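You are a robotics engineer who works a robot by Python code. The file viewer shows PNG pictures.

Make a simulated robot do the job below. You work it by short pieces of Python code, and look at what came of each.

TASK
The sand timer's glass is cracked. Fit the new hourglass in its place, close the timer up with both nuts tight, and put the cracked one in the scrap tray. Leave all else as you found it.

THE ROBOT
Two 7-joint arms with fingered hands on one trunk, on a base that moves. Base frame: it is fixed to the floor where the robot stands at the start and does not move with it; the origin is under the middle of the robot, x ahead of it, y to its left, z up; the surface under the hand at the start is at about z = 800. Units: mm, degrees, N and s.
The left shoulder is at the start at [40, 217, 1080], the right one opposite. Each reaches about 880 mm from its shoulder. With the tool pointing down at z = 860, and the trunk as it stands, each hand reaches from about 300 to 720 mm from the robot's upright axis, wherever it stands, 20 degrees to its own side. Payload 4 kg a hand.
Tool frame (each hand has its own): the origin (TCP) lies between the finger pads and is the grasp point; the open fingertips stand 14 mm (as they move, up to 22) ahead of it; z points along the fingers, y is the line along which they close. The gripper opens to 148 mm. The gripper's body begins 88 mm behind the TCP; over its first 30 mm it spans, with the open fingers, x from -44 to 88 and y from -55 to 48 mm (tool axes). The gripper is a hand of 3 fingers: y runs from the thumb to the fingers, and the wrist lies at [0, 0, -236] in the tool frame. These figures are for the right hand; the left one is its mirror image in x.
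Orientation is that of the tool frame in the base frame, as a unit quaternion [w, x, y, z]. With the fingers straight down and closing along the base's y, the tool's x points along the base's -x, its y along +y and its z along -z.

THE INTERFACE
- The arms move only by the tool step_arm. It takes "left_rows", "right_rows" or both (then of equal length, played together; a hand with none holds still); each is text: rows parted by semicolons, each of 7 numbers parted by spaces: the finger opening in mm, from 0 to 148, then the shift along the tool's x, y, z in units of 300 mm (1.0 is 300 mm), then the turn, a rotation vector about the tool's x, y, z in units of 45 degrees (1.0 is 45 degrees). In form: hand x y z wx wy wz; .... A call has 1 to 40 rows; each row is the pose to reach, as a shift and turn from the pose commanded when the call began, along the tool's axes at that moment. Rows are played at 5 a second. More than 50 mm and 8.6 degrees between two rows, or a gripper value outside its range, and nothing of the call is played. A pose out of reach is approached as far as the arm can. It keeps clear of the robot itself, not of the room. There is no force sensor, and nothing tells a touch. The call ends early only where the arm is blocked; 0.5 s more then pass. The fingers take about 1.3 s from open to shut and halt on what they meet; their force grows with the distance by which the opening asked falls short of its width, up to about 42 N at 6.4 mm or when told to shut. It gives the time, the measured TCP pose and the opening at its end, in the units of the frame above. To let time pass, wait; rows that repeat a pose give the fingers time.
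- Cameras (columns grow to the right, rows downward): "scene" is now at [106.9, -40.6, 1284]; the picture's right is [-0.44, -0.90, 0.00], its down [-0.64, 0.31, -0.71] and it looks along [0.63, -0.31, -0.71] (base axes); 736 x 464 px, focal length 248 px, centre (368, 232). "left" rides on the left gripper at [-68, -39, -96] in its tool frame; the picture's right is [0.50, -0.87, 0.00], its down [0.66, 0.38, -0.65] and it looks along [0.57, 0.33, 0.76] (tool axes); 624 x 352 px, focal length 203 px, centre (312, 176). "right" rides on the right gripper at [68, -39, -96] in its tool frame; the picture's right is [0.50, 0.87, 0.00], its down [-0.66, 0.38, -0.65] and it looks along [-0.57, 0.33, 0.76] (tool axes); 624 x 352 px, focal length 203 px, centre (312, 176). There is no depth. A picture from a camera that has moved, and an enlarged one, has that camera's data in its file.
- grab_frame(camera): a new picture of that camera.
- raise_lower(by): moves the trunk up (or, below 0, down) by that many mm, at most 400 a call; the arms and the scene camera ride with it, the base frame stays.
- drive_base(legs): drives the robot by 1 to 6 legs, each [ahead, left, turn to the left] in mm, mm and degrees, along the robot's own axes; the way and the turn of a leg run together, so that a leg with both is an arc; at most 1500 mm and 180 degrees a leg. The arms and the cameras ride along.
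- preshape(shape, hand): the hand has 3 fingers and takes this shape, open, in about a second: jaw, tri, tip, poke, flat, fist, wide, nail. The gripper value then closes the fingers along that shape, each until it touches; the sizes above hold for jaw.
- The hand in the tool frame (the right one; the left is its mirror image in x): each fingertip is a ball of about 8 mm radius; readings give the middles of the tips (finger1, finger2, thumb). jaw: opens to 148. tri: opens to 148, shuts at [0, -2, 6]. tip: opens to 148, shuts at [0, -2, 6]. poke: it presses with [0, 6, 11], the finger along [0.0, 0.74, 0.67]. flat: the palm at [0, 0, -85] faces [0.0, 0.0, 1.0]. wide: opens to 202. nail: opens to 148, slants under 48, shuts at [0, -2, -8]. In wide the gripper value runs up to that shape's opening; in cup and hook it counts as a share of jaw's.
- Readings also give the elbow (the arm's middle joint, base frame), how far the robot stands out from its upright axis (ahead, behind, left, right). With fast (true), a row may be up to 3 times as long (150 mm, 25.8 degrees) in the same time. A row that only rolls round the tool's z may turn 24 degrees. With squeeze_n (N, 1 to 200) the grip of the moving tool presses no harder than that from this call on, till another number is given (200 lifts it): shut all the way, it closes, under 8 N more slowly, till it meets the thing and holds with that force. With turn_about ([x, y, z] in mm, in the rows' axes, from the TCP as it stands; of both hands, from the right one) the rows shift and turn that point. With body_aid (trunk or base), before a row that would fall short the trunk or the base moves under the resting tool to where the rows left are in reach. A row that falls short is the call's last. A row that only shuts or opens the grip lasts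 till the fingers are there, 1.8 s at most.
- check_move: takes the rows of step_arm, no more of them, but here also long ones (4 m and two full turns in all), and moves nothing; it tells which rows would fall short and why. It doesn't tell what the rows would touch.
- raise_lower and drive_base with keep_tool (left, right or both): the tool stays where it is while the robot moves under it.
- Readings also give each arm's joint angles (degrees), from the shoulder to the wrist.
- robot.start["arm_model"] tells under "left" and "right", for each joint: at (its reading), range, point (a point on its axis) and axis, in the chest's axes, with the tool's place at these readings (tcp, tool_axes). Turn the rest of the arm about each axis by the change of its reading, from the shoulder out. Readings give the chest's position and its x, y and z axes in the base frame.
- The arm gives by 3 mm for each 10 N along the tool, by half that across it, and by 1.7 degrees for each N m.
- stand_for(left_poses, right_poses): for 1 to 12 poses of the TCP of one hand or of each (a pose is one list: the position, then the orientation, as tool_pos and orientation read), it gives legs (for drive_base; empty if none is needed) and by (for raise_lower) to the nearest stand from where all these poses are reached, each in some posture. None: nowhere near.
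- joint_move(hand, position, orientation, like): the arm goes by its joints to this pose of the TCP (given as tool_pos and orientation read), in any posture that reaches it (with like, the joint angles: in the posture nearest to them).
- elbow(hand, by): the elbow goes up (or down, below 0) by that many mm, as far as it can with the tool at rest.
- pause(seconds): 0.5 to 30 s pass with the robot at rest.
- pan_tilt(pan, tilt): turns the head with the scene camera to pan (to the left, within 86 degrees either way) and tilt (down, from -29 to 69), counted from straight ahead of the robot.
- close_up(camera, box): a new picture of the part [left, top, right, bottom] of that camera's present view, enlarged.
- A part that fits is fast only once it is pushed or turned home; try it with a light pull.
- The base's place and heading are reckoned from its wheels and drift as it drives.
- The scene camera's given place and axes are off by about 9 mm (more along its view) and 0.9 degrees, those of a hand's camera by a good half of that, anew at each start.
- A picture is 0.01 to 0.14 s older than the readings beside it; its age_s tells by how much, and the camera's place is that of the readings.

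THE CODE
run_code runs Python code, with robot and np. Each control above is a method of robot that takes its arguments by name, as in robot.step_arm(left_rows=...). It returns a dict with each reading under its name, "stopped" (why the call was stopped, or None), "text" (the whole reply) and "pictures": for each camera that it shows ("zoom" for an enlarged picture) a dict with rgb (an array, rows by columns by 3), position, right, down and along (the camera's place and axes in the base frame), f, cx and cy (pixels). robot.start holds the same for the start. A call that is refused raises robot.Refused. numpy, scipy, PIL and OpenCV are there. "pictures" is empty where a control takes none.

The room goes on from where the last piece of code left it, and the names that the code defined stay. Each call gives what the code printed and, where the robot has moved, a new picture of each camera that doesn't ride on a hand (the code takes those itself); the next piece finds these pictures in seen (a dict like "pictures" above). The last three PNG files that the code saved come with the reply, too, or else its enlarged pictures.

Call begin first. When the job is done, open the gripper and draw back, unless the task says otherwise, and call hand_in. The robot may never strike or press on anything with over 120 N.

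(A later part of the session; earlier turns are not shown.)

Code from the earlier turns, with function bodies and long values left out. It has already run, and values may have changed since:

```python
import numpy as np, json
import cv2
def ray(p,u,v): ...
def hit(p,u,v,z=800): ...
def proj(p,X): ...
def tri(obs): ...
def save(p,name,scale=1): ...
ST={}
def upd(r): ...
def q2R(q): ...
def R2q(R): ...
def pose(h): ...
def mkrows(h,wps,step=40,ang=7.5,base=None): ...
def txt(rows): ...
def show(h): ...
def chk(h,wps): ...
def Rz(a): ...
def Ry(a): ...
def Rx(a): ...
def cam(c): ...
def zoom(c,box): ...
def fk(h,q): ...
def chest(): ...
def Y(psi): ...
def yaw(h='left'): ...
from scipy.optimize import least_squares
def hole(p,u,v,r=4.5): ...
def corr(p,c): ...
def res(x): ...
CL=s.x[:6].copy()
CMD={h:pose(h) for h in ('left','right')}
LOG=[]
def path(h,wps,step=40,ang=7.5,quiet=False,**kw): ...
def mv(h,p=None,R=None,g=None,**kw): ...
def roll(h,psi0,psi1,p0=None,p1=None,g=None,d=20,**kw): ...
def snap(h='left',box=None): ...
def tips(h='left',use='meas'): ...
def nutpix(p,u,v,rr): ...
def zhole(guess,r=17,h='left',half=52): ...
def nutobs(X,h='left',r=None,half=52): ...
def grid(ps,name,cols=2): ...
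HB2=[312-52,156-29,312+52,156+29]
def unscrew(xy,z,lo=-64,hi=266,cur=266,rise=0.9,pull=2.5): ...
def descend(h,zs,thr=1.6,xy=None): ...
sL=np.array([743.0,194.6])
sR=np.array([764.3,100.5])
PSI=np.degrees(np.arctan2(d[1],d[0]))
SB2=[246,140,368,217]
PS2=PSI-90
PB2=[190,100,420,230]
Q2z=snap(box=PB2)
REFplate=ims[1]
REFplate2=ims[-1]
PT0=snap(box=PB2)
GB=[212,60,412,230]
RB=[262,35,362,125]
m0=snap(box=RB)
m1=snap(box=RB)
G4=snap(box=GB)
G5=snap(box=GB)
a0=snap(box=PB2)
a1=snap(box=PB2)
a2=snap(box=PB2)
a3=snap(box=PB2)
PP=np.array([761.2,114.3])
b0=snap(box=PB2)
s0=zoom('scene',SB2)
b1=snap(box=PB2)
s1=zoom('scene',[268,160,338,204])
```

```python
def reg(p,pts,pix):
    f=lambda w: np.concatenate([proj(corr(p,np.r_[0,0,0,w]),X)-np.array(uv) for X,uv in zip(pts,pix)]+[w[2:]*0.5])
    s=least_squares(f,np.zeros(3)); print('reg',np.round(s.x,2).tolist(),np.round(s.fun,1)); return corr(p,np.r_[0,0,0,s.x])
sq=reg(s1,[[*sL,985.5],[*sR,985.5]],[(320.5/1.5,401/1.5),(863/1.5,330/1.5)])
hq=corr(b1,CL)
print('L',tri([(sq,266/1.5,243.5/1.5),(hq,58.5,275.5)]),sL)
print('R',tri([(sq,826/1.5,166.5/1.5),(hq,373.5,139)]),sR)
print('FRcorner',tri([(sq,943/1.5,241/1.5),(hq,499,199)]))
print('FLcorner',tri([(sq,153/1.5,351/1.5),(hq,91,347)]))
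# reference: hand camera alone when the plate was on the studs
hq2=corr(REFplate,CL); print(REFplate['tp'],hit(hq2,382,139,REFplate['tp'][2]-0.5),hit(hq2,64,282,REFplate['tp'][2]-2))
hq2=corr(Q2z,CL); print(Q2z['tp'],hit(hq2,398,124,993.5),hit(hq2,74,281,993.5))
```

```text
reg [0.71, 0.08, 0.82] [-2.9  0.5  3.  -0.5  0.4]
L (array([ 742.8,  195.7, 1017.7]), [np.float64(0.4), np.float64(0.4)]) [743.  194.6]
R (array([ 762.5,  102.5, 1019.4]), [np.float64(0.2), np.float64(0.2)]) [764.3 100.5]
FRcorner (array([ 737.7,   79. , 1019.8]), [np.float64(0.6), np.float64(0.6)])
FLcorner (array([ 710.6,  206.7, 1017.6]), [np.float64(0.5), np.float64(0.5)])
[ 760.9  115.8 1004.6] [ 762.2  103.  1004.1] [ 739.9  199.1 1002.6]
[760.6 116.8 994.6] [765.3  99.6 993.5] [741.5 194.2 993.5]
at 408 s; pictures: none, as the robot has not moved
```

```python
PP=np.array([762.2,112.8])
mv('left',[*PP,1019],Y(PS2+0.3))
mv('left',[*PP,1016],Y(PS2+0.3))
SB4=[268,162,338,206]
b1=snap(box=PB2); s1=zoom('scene',SB4)
save(b1,'a.png'); save(s1,'c.png',1.5)
```

```text
left t 408.3 cmd [ 762.2  112.8 1019. ] err [-0.6  0.   0. ] rerr [-0.1  0.1  0. ] yaw 13.1 grip 61.7 J7 -72.7
left t 408.9 cmd [ 762.2  112.8 1016. ] err [-0.7  0.4 -0.2] rerr [-0.1  0.1  0. ] yaw 13.1 grip 61.7 J7 -72.4
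at 409 s; pictures: scene, a.png, c.png
```

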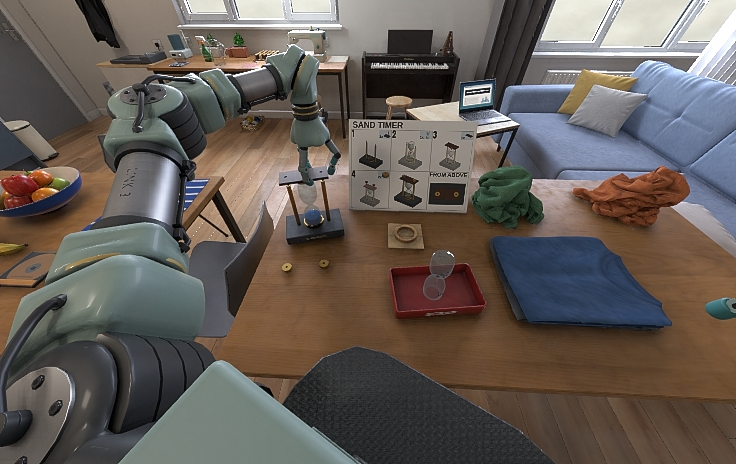

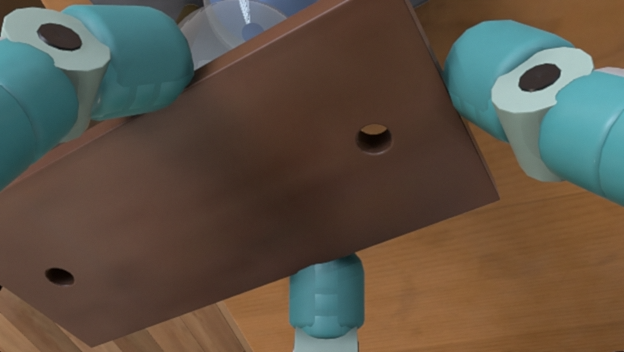

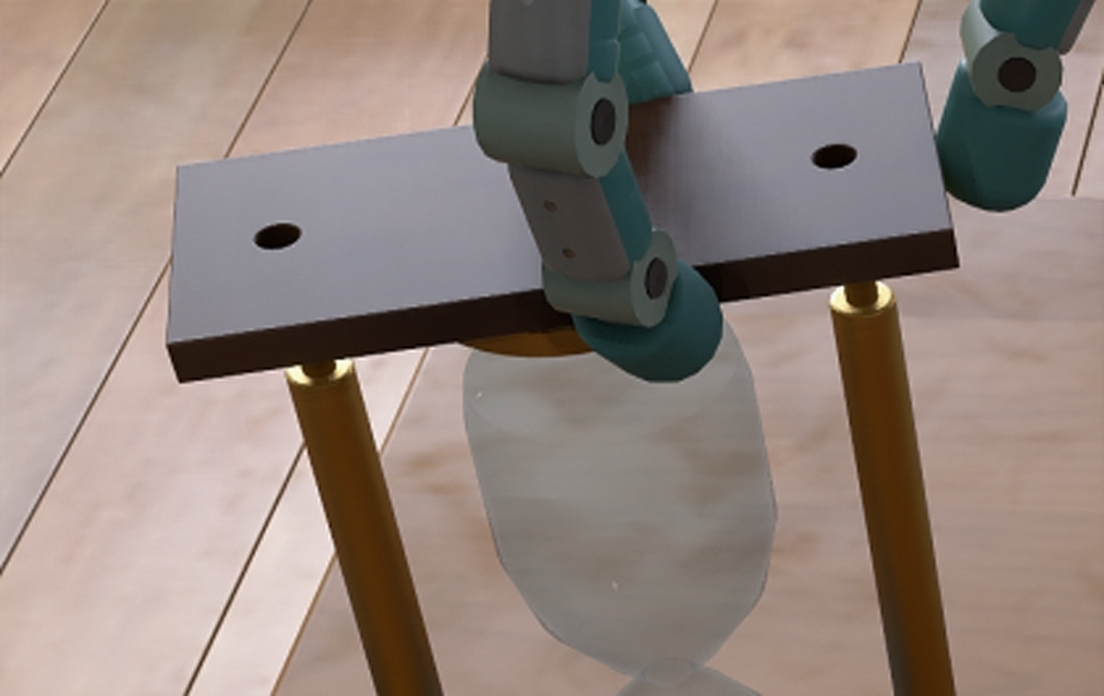

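```python
PP=np.array([762.3,112.0]); RP=Y(PS2+0.3)
def holes(p):
    g=p['rgb'].astype(float).mean(2)
    out=[]
    for (u,v) in HP:
        x0,y0=int(u-28),int(v-24); w=g[max(y0,0):y0+48,max(x0,0):x0+56]
        m=np.abs(w-np.median(w))>0.33*np.median(w)
        yy,xx=np.nonzero(m); out.append((xx.mean()+max(x0,0),yy.mean()+max(y0,0)))
    return np.array(out)
HP=[(374,139),(59,276)]
h0=holes(b1); print(h0.ravel())
ims=[];sc=[]
for z in (1015,1013,1011,1009,1007,1005):
    mv('left',[*PP,z],RP); b=snap(box=PB2); hh=holes(b); print('   ',(hh-h0).ravel())
    ims.append(b); sc.append(zoom('scene',SB4))
    if LOG[-1][2][2]>2.2 or (z>1008 and np.abs(hh-h0).max()>7): break
grid(ims[-4:],'a.png'); grid(sc[-4:],'b.png')
```

```text
[373.3 138.4  59.1 275.9]
left t 409.5 cmd [ 762.3  112.  1015. ] err [-1.6 -0.2  0.8] rerr [-0.1  0.1  0. ] yaw 13.1 grip 61.7 J7 -72.3
    [-0.1 -0.1 -0.   0.1]
left t 410.3 cmd [ 762.3  112.  1013. ] err [-1.3 -0.2 -0.1] rerr [-0.1 -0.   0. ] yaw 13.1 grip 61.7 J7 -72.0
    [-0.1  0.2 -0.   0. ]
left t 410.9 cmd [ 762.3  112.  1011. ] err [-1.   0.6 -0.1] rerr [-0.1 -0.   0. ] yaw 13.1 grip 61.7 J7 -71.8
    [-0.5 -0.1 -0.6  0.6]
left t 411.4 cmd [ 762.3  112.  1009. ] err [-0.6  0.8 -0.4] rerr [-0.1  0.1  0. ] yaw 13.1 grip 61.7 J7 -71.8
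    [ 0.  -0.4 -0.8 -0.1]
left t 411.9 cmd [ 762.3  112.  1007. ] err [-1.3  0.7  0.1] rerr [-0.1  0.1  0. ] yaw 13.1 grip 61.7 J7 -71.5
    [ 0.5  1.6 -1.7  0.9]
left t 412.5 cmd [ 762.3  112.  1005. ] err [-1.1  0.6  0.5] rerr [-0.1  0.1  0. ] yaw 13.1 grip 61.7 J7 -71.4
    [-0.4  0.9 -2.6  2.5]
at 413 s; pictures: scene, a.png, b.png
```

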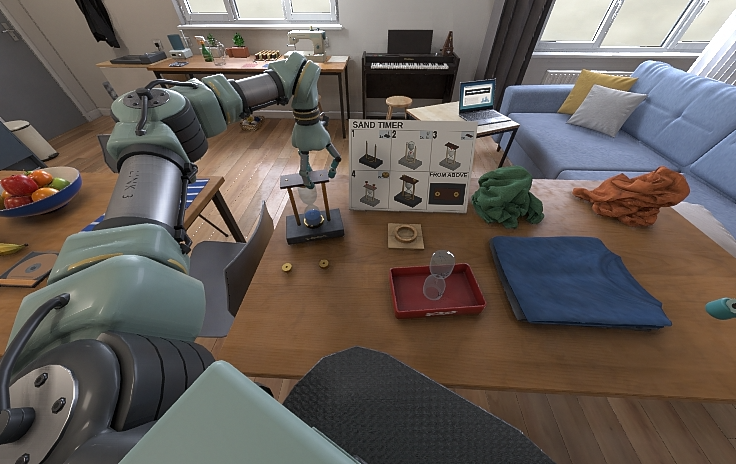

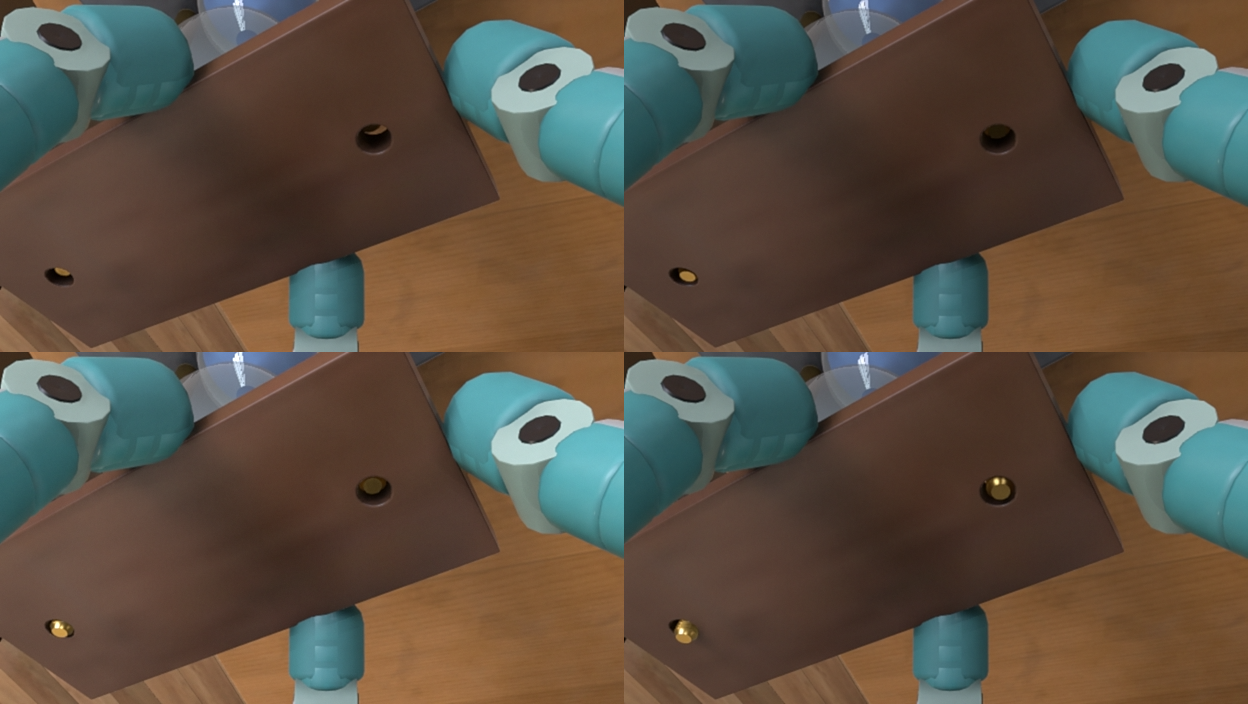

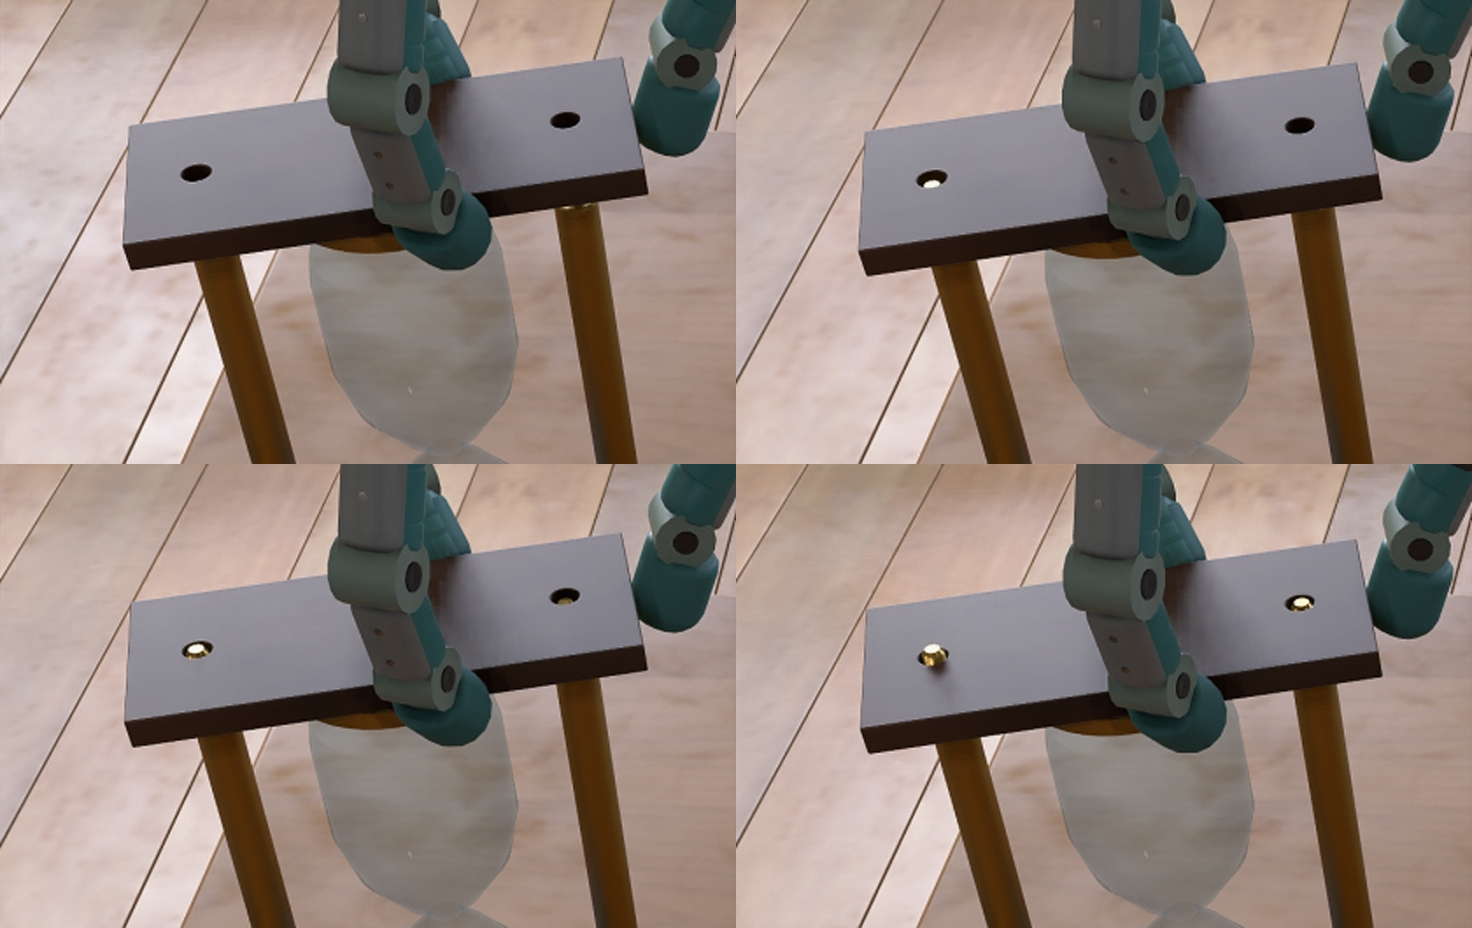

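```python
PP=np.array([762.3,111.7])
ims=[];sc=[]
for z in (1003,1001,999,997,995.5,994,992.5):
    mv('left',[*PP,z],RP)
    if LOG[-1][2][2]>1.8: break
ims.append(snap(box=PB2)); sc.append(zoom('scene',SB4))
mv('left',[*PP,994.5],RP,quiet=True)
mv('left',g=70,quiet=True); mv('left',g=90,quiet=True); upd(robot.pause(seconds=0.5))
ims.append(snap(box=PB2)); ims.append(Q2z); sc.append(zoom('scene',SB4))
mv('left',[*PP,1050],Y(PS2),step=10)
grid(ims,'a.png'); grid(sc,'b.png'); save(zoom('scene',[246,145,368,222]),'c.png',1.4)
```

```text
left t 413.1 cmd [ 762.3  111.7 1003. ] err [-1.2  0.9 -0.4] rerr [-0.1  0.1  0. ] yaw 13.1 grip 61.7 J7 -71.2
left t 413.9 cmd [ 762.3  111.7 1001. ] err [-1.2  0.1  0.7] rerr [ 0. -0.  0.] yaw 13.1 grip 61.7 J7 -70.9
left t 414.4 cmd [762.3 111.7 999. ] err [-0.9  0.6 -0.3] rerr [-0.   0.1  0. ] yaw 13.1 grip 61.7 J7 -70.9
left t 414.9 cmd [762.3 111.7 997. ] err [-1.6 -0.4  0.3] rerr [ 0. -0.  0.] yaw 13.1 grip 61.7 J7 -70.6
left t 415.5 cmd [762.3 111.7 995.5] err [-2.1 -1.  -0.3] rerr [-0.   0.1  0. ] yaw 13.1 grip 61.7 J7 -70.4
left t 416.0 cmd [762.3 111.7 994. ] err [-1.8 -0.2  0.5] rerr [ 0. -0.  0.] yaw 13.1 grip 61.7 J7 -70.4
left t 416.3 cmd [762.3 111.7 992.5] err [-2.  -0.3  1.8] rerr [ 0.  -0.1 -0.1] yaw 13.0 grip 61.7 J7 -70.3
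left t 421.1 cmd [ 762.3  111.7 1050. ] err [-1.3 -0.6 -0.9] rerr [-0.1  0.1 -0.2] yaw 12.5 grip 89.6 J7 -76.4
at 421 s; pictures: scene, a.png, b.png, c.png
```

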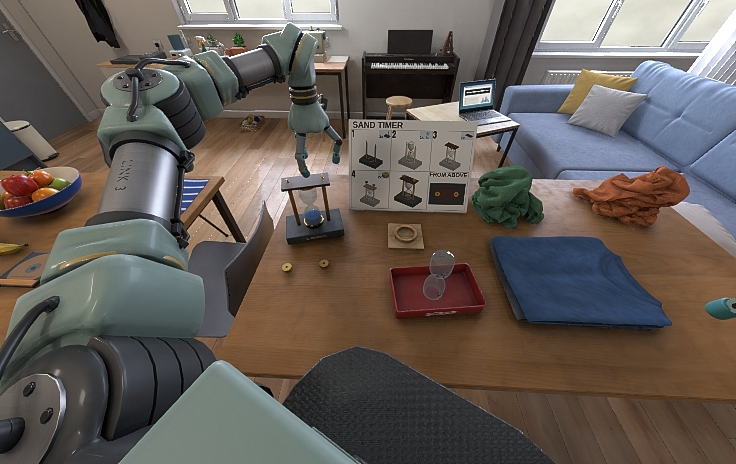

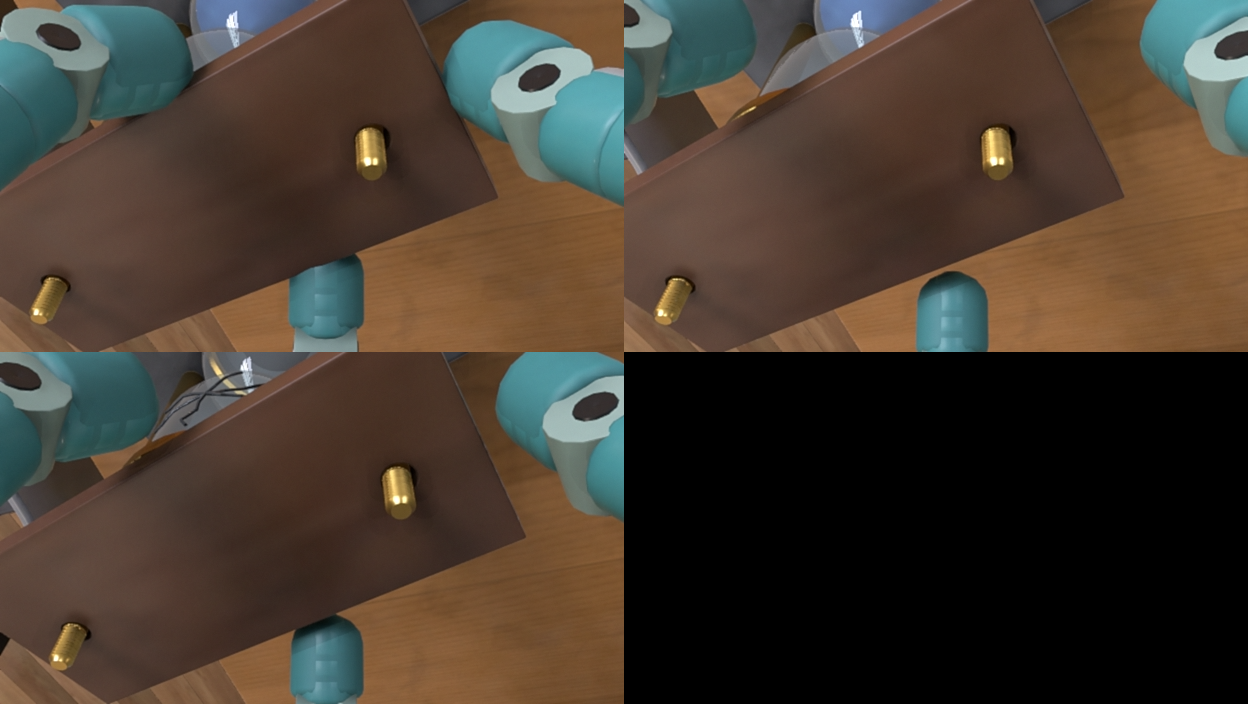

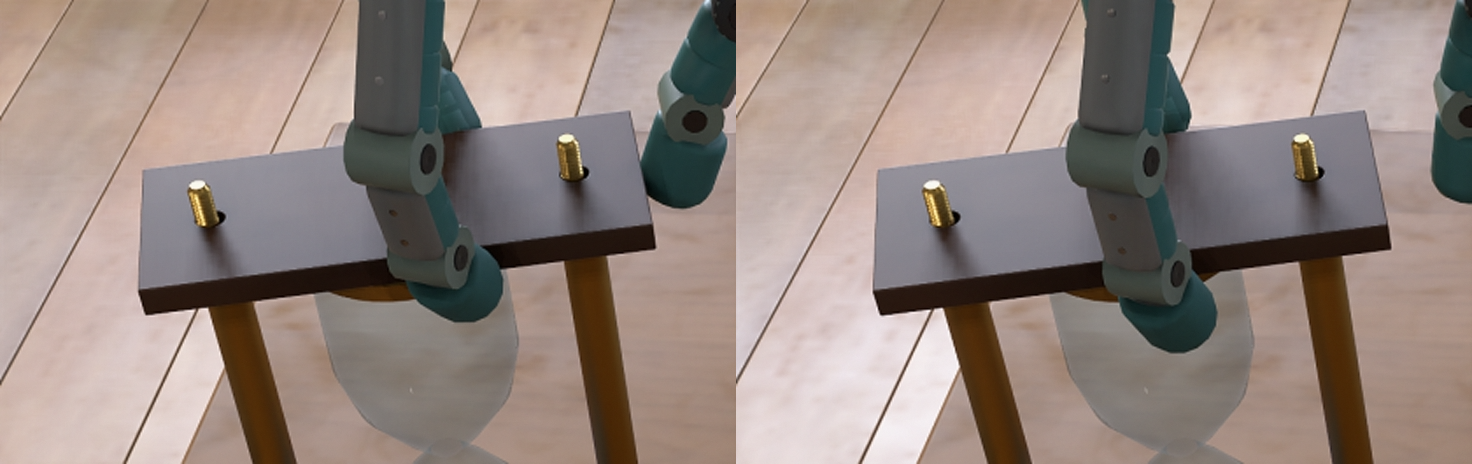

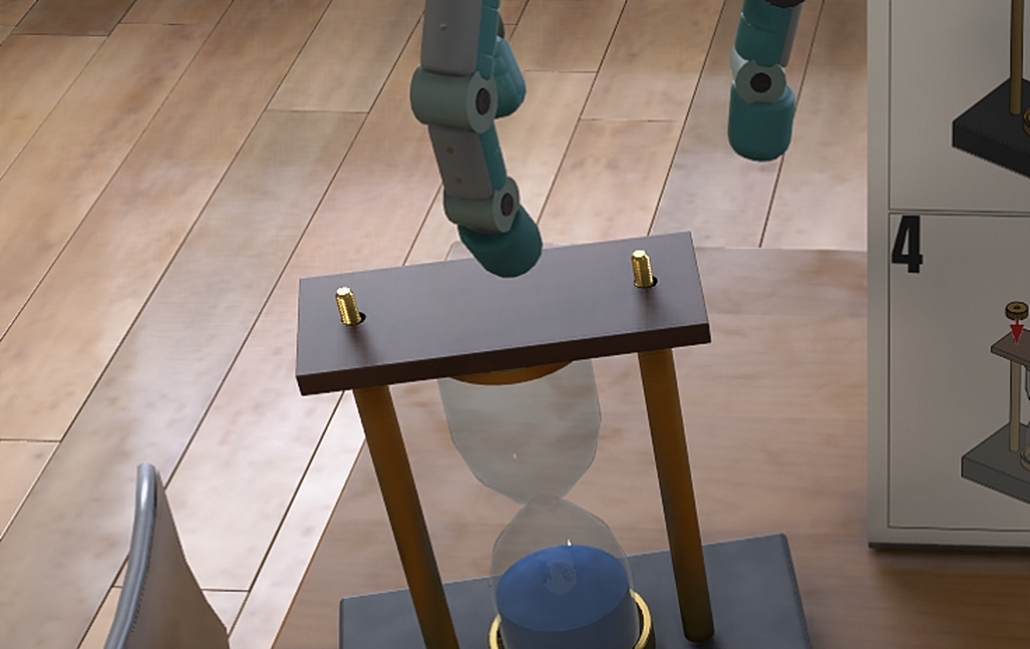

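```python
roll('left',PS2,110,p1=[680,105,1050],g=50,d=8)
roll('left',110,200,p1=[600,100,1040],d=8)
mv('left',[600,100,850],Y(200),step=30,quiet=True)
mv('left',[600,100,828],Y(200),step=10)
p,uv,g=nutobs([600,100,813.5]); X1=hit(corr(p,CL),*uv,813.5); print(g,X1,p['tp'])
im=p['rgb'].copy(); cv2.circle(im,(int(uv[0]),int(uv[1])),3,(255,0,0),-1)
roll('left',200,110,d=15)
p2,uv2,g=nutobs([600,100,813.5]); X2=hit(corr(p2,CL),*uv2,813.5); print(g,X2,p2['tp'])
im2=p2['rgb'].copy(); cv2.circle(im2,(int(uv2[0]),int(uv2[1])),3,(255,0,0),-1)
print(tri([(corr(p,CL),*uv),(corr(p2,CL),*uv2)]))
grid([im,im2],'a.png')
```

```text
left t 424.3 cmd [ 680.  105. 1050.] err [-0.4  0.3  0.3] rerr [ 0.1 -0.2 -0. ] yaw 110.0 grip 48.7 J7 34.1
left t 427.1 cmd [ 600.  100. 1040.] err [-2.9 -0.2  1. ] rerr [ 0.1 -0.3 -0.2] yaw -160.2 grip 48.7 J7 133.6
left t 430.1 cmd [600. 100. 828.] err [-2.1  1.5 -0.9] rerr [-0.1 -0.2 -0.4] yaw -160.4 grip 48.7 J7 150.3
[307.9 152.1] [601.1  98.8 813.5] [597.9 101.5 827.1]
left t 431.8 cmd [600. 100. 828.] err [-2.2  1.  -0.6] rerr [-0.1  0.1 -0.3] yaw 109.7 grip 48.7 J7 64.3
[315.  149.8] [601.4  99.7 813.5] [597.8 101.  827.4]
(array([601.4,  98.9, 812.6]), [np.float64(0.3), np.float64(0.3)])
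at 432 s; pictures: scene, a.png
```

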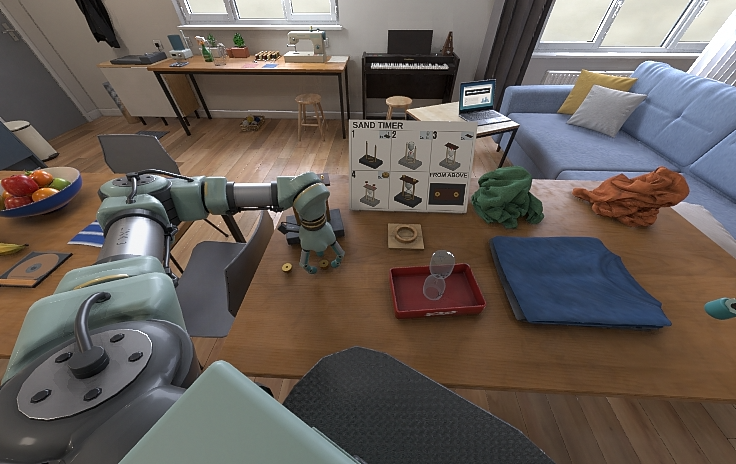

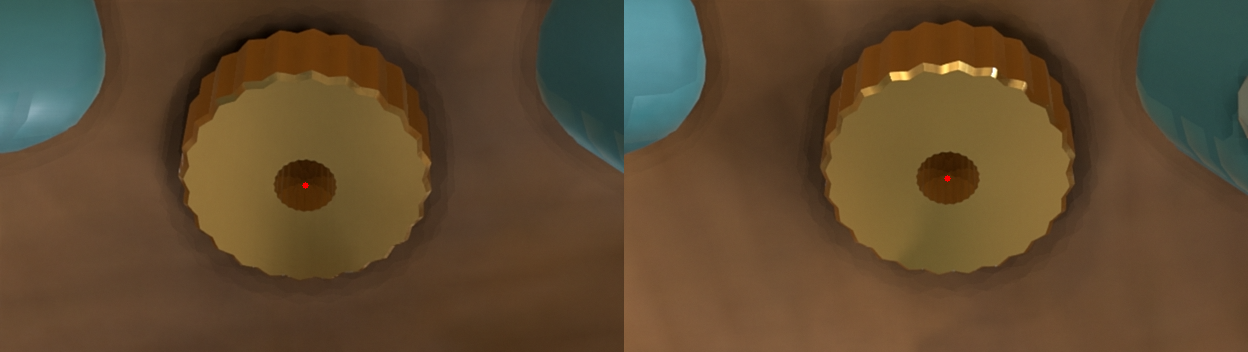

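```python
roll('left',110,200,d=15,quiet=True)
xy=[602.6,98.4]
mv('left',[*xy,820],Y(200),g=40,step=5)
mv('left',[*xy,815.5],Y(200),step=3)
c0=snap(box=HB2)
mv('left',g=0,squeeze_n=7); upd(robot.pause(seconds=0.8)); 
c1=snap(box=HB2)
mv('left',g=0,squeeze_n=20); print(ST['left_fingertips'])
c2=snap(box=HB2)
mv('left',[*xy,840],Y(200),step=6); print(ST['left_fingertips'])
c3=snap(box=HB2)
grid([c0,c1,c2,c3],'a.png')
S=cam('scene');u,v=proj(S,[600,100,830])
save(zoom('scene',[u-35,v-22,u+35,v+22]),'b.png',1.2)
```

```text
left t 434.6 cmd [602.6  98.4 820. ] err [-1.7 -0.4 -1.4] rerr [ 0.1  0.1 -0.3] yaw -160.3 grip 39.0 J7 150.5
left t 435.3 cmd [602.6  98.4 815.5] err [-0.8 -0.1 -0.2] rerr [ 0.1  0.1 -0.3] yaw -160.3 grip 39.1 J7 150.6
left t 436.5 cmd [602.6  98.4 815.5] err [-1.  -0.1 -0.6] rerr [ 0.1  0.1 -0.3] yaw -160.3 grip 24.2 J7 150.7
left t 437.8 cmd [602.6  98.4 815.5] err [-0.7 -0.5 -0.1] rerr [ 0.1  0.1 -0.3] yaw -160.3 grip 23.1 J7 150.7
[[-16.0, 8.6, 4.6], [15.5, 8.8, 4.9], [0.3, -18.5, 5.5]]
left t 439.2 cmd [602.6  98.4 840. ] err [-0.9  0.2 -1.9] rerr [ 0.1  0.1 -0.3] yaw -160.3 grip 23.1 J7 149.3
[[-16.0, 8.6, 4.6], [15.5, 8.8, 4.9], [0.3, -18.5, 5.5]]
at 439 s; pictures: scene, a.png, b.png
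```

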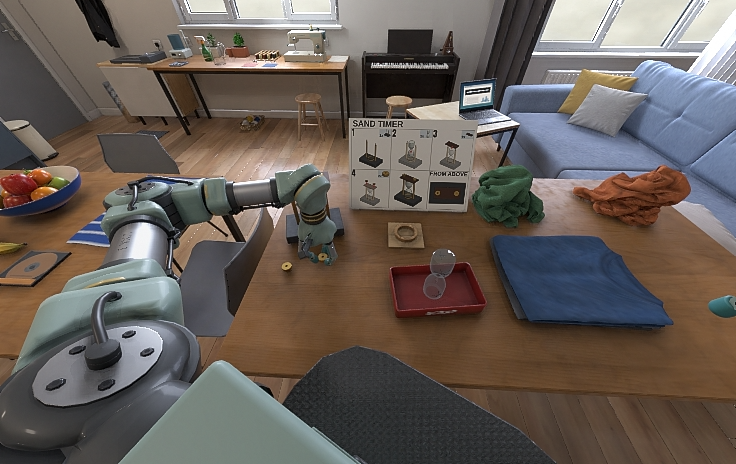

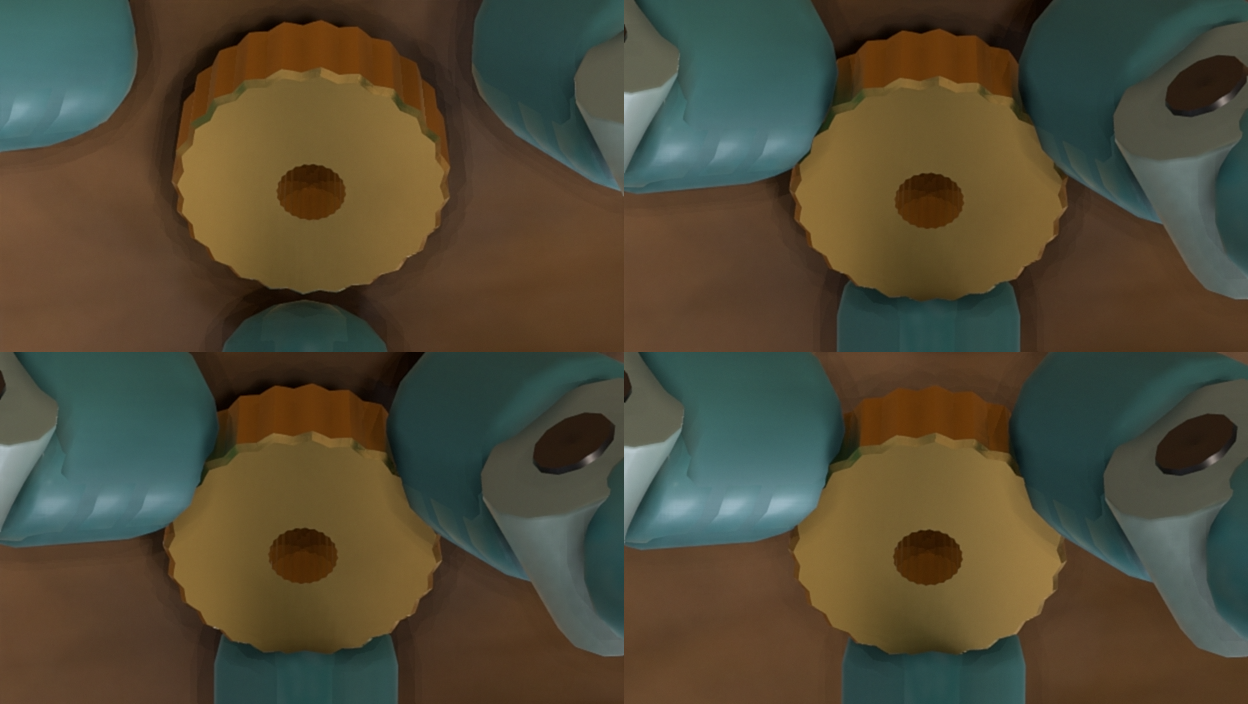

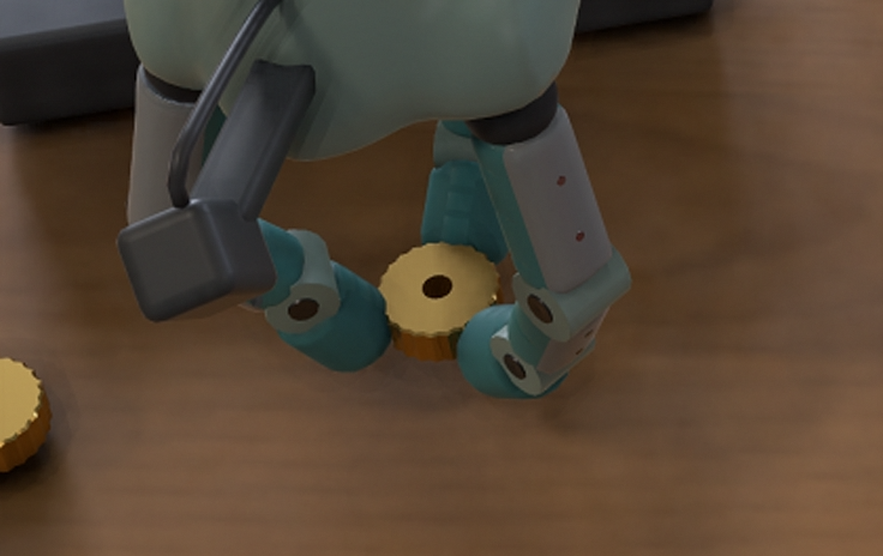

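```python
mv('left',[*xy,1050],Y(200),step=30,quiet=True)
xyR=np.array([765.0,100.3])
roll('left',200,82,p1=[*xyR,1050],d=8)
mv('left',[*xyR,1036],Y(82),step=5)
HB3=[312-52,136-29,312+52,136+29]
d0=snap(box=HB3)
roll('left',82,172,d=15); d1=snap(box=HB3)
roll('left',172,262,d=15); d2=snap(box=HB3)
grid([d0,d1,d2],'a.png'); save(zoom('scene',[295,150,357,189]),'b.png',1.3)
```

```text
left t 444.6 cmd [ 765.   100.3 1050. ] err [-0.8  0.3 -1. ] rerr [ 0.2 -0.  -0.2] yaw 81.8 grip 23.1 J7 -9.3
left t 445.6 cmd [ 765.   100.3 1036. ] err [-2.7 -0.7  0.4] rerr [ 0.2 -0.2 -0. ] yaw 82.0 grip 23.1 J7 -7.3
left t 447.3 cmd [ 765.   100.3 1036. ] err [-2.8 -0.3  0.4] rerr [ 0.1  0.2 -0.1] yaw 171.9 grip 23.4 J7 78.3
left t 449.1 cmd [ 765.   100.3 1036. ] err [-1.9 -1.  -1.1] rerr [ 0.   0.2 -0.2] yaw -98.2 grip 23.9 J7 162.3
at 449 s; pictures: scene, a.png, b.png
```

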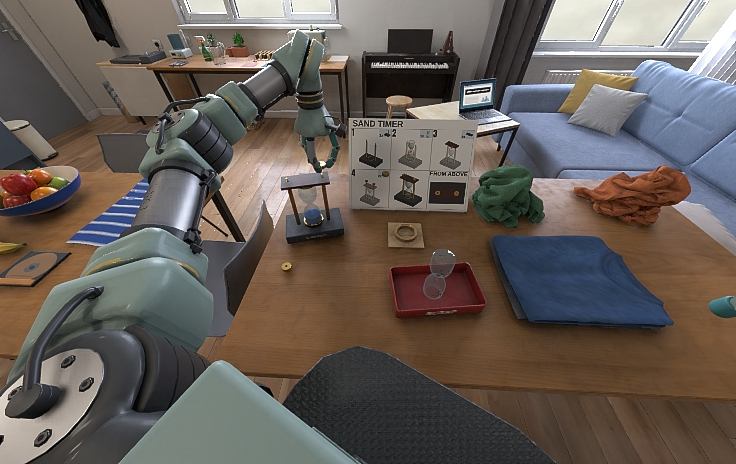

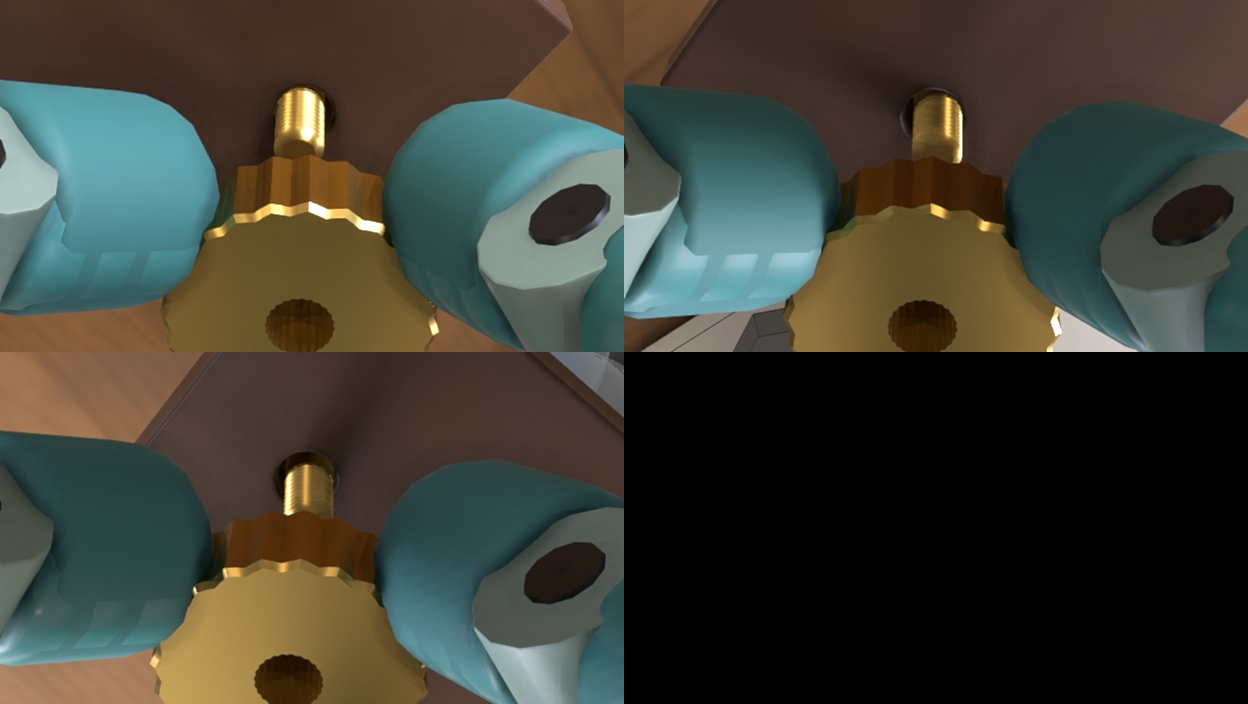

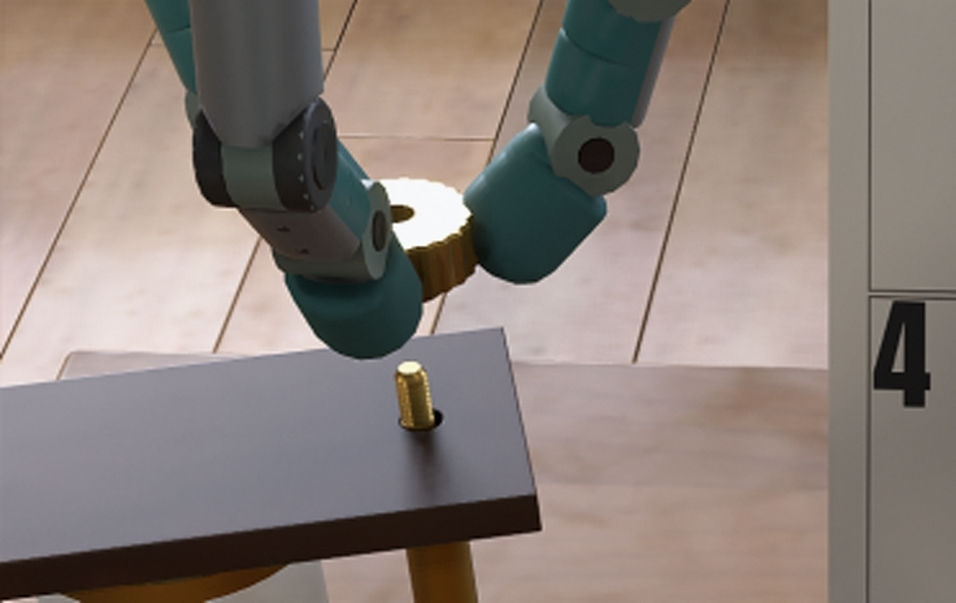

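```python
xy=np.array([764.5,101.7])
mv('left',[*xy,1030],Y(262),step=3)
e0=snap(box=HB3)
mv('left',[*xy,1024],Y(262),step=3)
e1=snap(box=HB3); SR=[295,153,357,192]; s0=zoom('scene',SR)
zt=descend('left',[1022,1020,1018.5,1017,1015.5,1014,1012.5,1011],thr=1.7); print(zt)
e2=snap(box=HB2); s1=zoom('scene',SR)
grid([e0,e1,e2],'a.png'); grid([s0,s1],'b.png')
```

```text
left t 450.2 cmd [ 764.5  101.7 1030. ] err [-0.6  0.  -1.6] rerr [ 0.   0.2 -0.3] yaw -98.3 grip 23.5 J7 162.6
left t 450.9 cmd [ 764.5  101.7 1024. ] err [-0.5 -0.7 -1.3] rerr [ 0.   0.2 -0.3] yaw -98.3 grip 23.5 J7 163.2
  z 1022 meas 1021.5 err [-1.4 -0.3 -0.5] grip 23.5
  z 1020 meas 1020.2 err [-0.1  0.2  0.2] grip 23.5
  z 1018.5 meas 1019.1 err [-1.5 -1.3  0.6] grip 23.2
  z 1017 meas 1017.6 err [-1.1  0.8  0.6] grip 23.1
  z 1015.5 meas 1016.4 err [-1.1 -0.5  0.9] grip 23.1
  z 1014 meas 1014.6 err [-1.   0.5  0.6] grip 23.1
  z 1012.5 meas 1012.8 err [-0.7 -0.5  0.3] grip 23.1
  z 1011 meas 1010.4 err [-1.6 -0.8 -0.6] grip 23.2
None
at 456 s; pictures: scene, a.png, b.png
```

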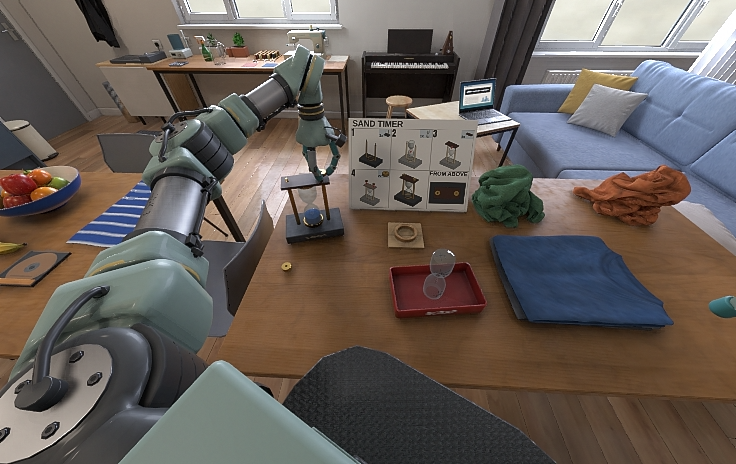

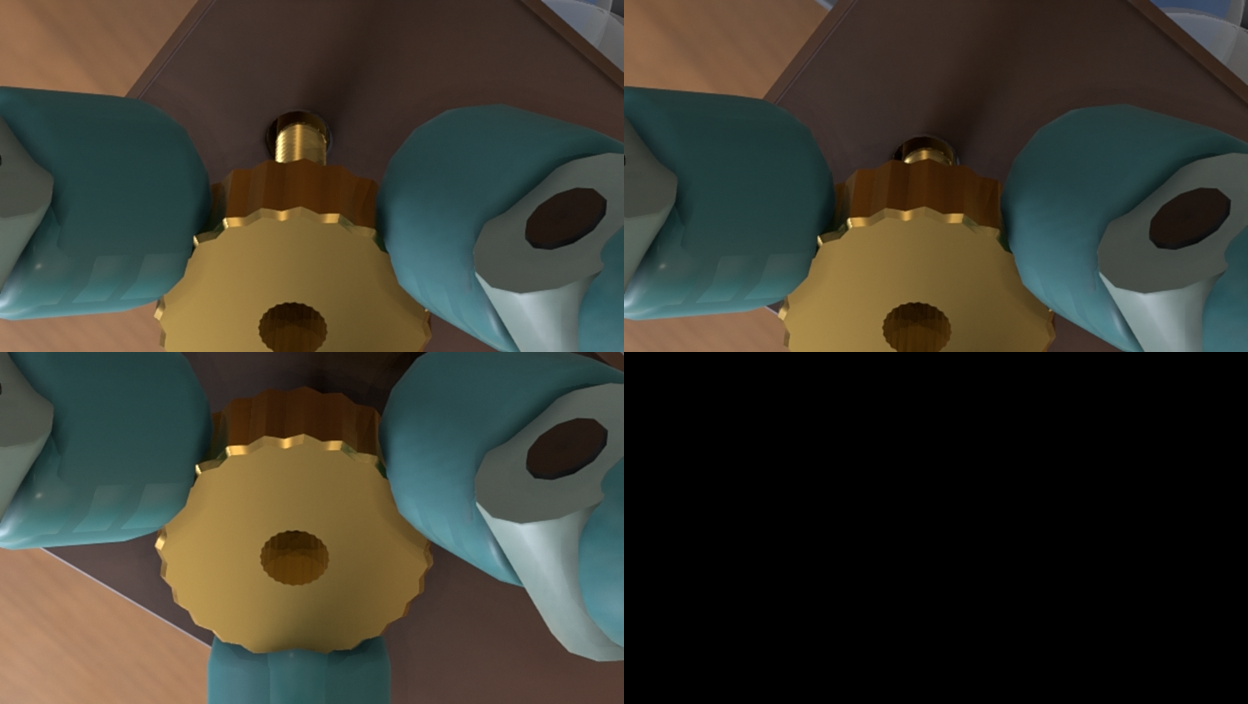

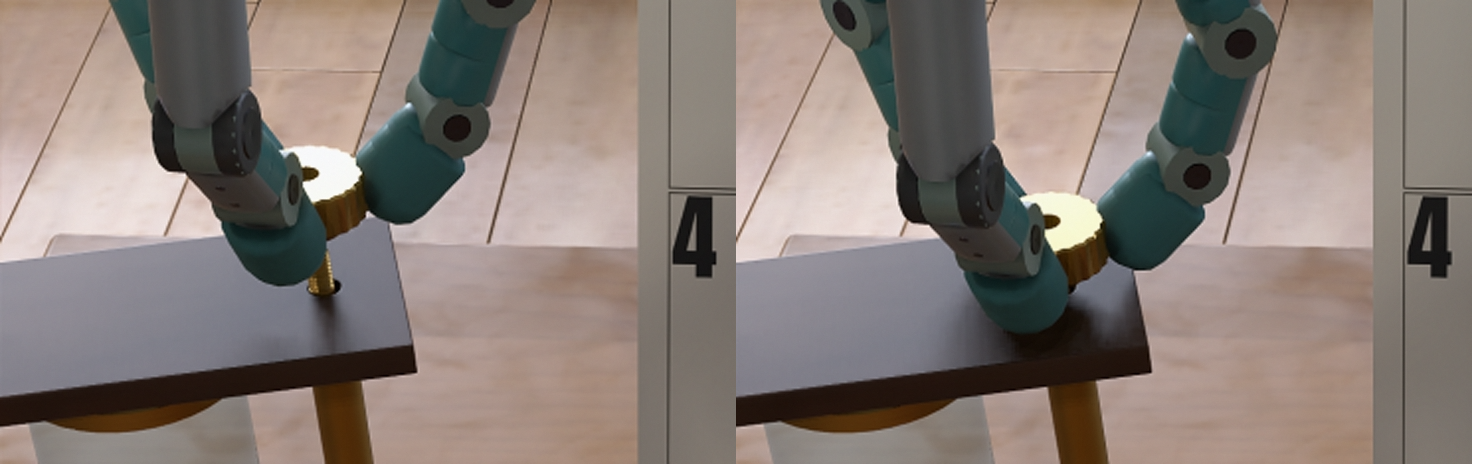

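```python
xy=np.array([764.7,101.2])
mv('left',[*xy,1009.5],Y(262))
f0=snap(box=HB2)
roll('left',262,100,p1=[764.7,100.7,1009.2],d=10)
f1=snap(box=HB2)
roll('left',100,-68,p1=[764.7,100.4,1008.8],d=10)
f2=snap(box=HB2); s0=zoom('scene',SR); z0=pose('left')[0][2]
mv('left',[764.7,100.4,1013],Y(-68),step=2); print('rose',pose('left')[0][2]-z0)
f3=snap(box=HB2); s1=zoom('scene',SR)
grid([f0,f1,f2,f3],'a.png'); grid([s0,s1],'b.png')
```

```text
left t 455.9 cmd [ 764.7  101.2 1009.5] err [-1.7 -0.3  0.8] rerr [ 0.   0.2 -0.3] yaw -98.3 grip 23.2 J7 164.6
left t 459.8 cmd [ 764.7  100.7 1009.2] err [-0.3  0.1  0.6] rerr [ 0.1  0.2 -0. ] yaw 100.0 grip 23.4 J7 12.5
left t 463.7 cmd [ 764.7  100.4 1008.8] err [-1.   0.   0.1] rerr [-0.2 -0.1 -0.4] yaw -68.4 grip 23.4 J7 -151.6
left t 464.6 cmd [ 764.7  100.4 1013. ] err [-1.1 -0.6 -3.2] rerr [ 0.1  0.1 -0.1] yaw -68.1 grip 23.4 J7 -151.5
rose 0.8999999999999773
at 465 s; pictures: scene, a.png, b.png
```

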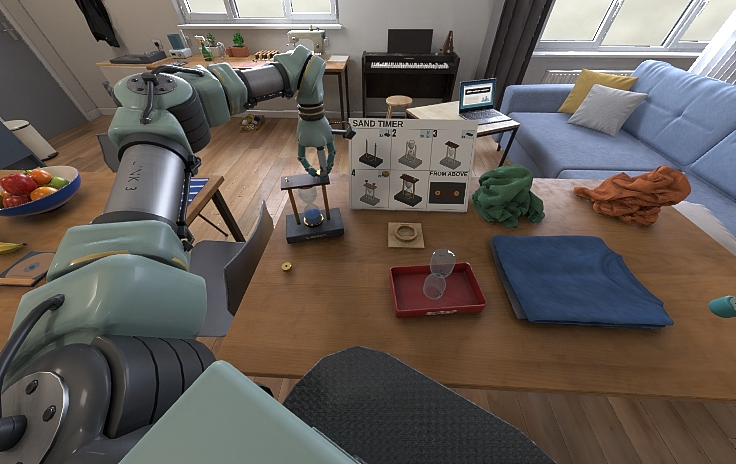

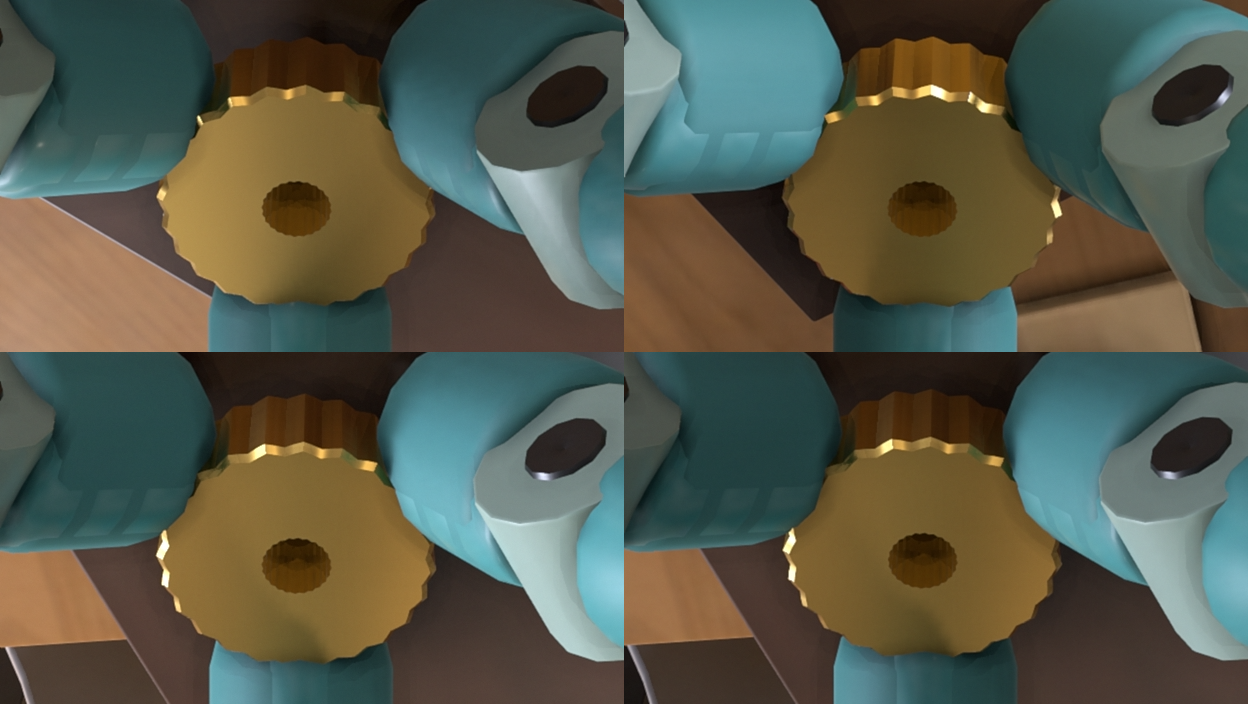

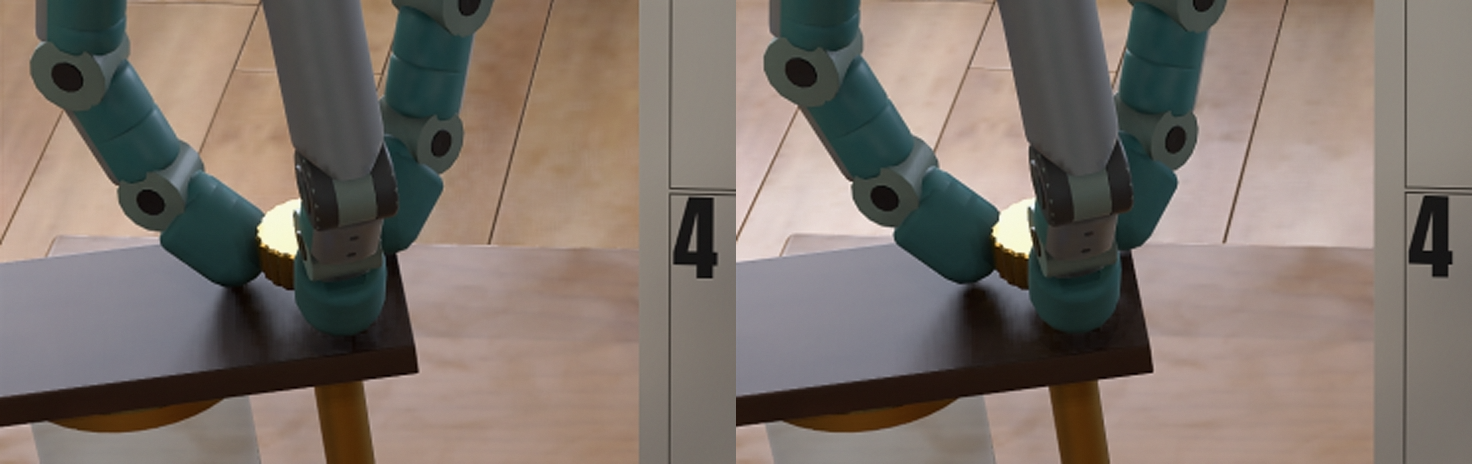

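```python
def regrip(xy,z,cur,hi,sq=25):
    mv('left',[*xy,z],Y(cur),quiet=True)
    mv('left',g=42,quiet=True)
    roll('left',cur,hi,d=22,quiet=True)
    a=snap(box=HB2)
    mv('left',g=0,squeeze_n=sq,quiet=True); print(' grip',ST['left_grip_width'],'err',LOG[-1][2])
    return a
xyR=[764.8,100.4]
mv('left',[*xyR,1009.5],Y(-68),quiet=True)
ims=[]
for z in (1011.3,1010.6):
    mv('left',g=42,quiet=True)
    ims.append(regrip(xyR,z,-68,262))
    roll('left',262,-68,p1=[*xyR,z-1.2],d=14)
    ims.append(snap(box=HB2))
grid(ims,'a.png'); save(zoom('scene',[260,150,360,250]),'b.png',1.5)
```

```text
grip 24.4 err [-0.6  1.8 -0.5]
left t 479.4 cmd [ 764.8  100.4 1010.1] err [-1.4  1.  -0.4] rerr [0.2 0.  0. ] yaw -68.0 grip 25.2 J7 -151.2
 grip 23.9 err [-1.3  0.8 -0.4]
left t 493.1 cmd [ 764.8  100.4 1009.4] err [-0.2  0.7 -1.3] rerr [ 0.3 -0.  -0.1] yaw -68.1 grip 23.9 J7 -151.0
at 493 s; pictures: scene, a.png, b.png
```

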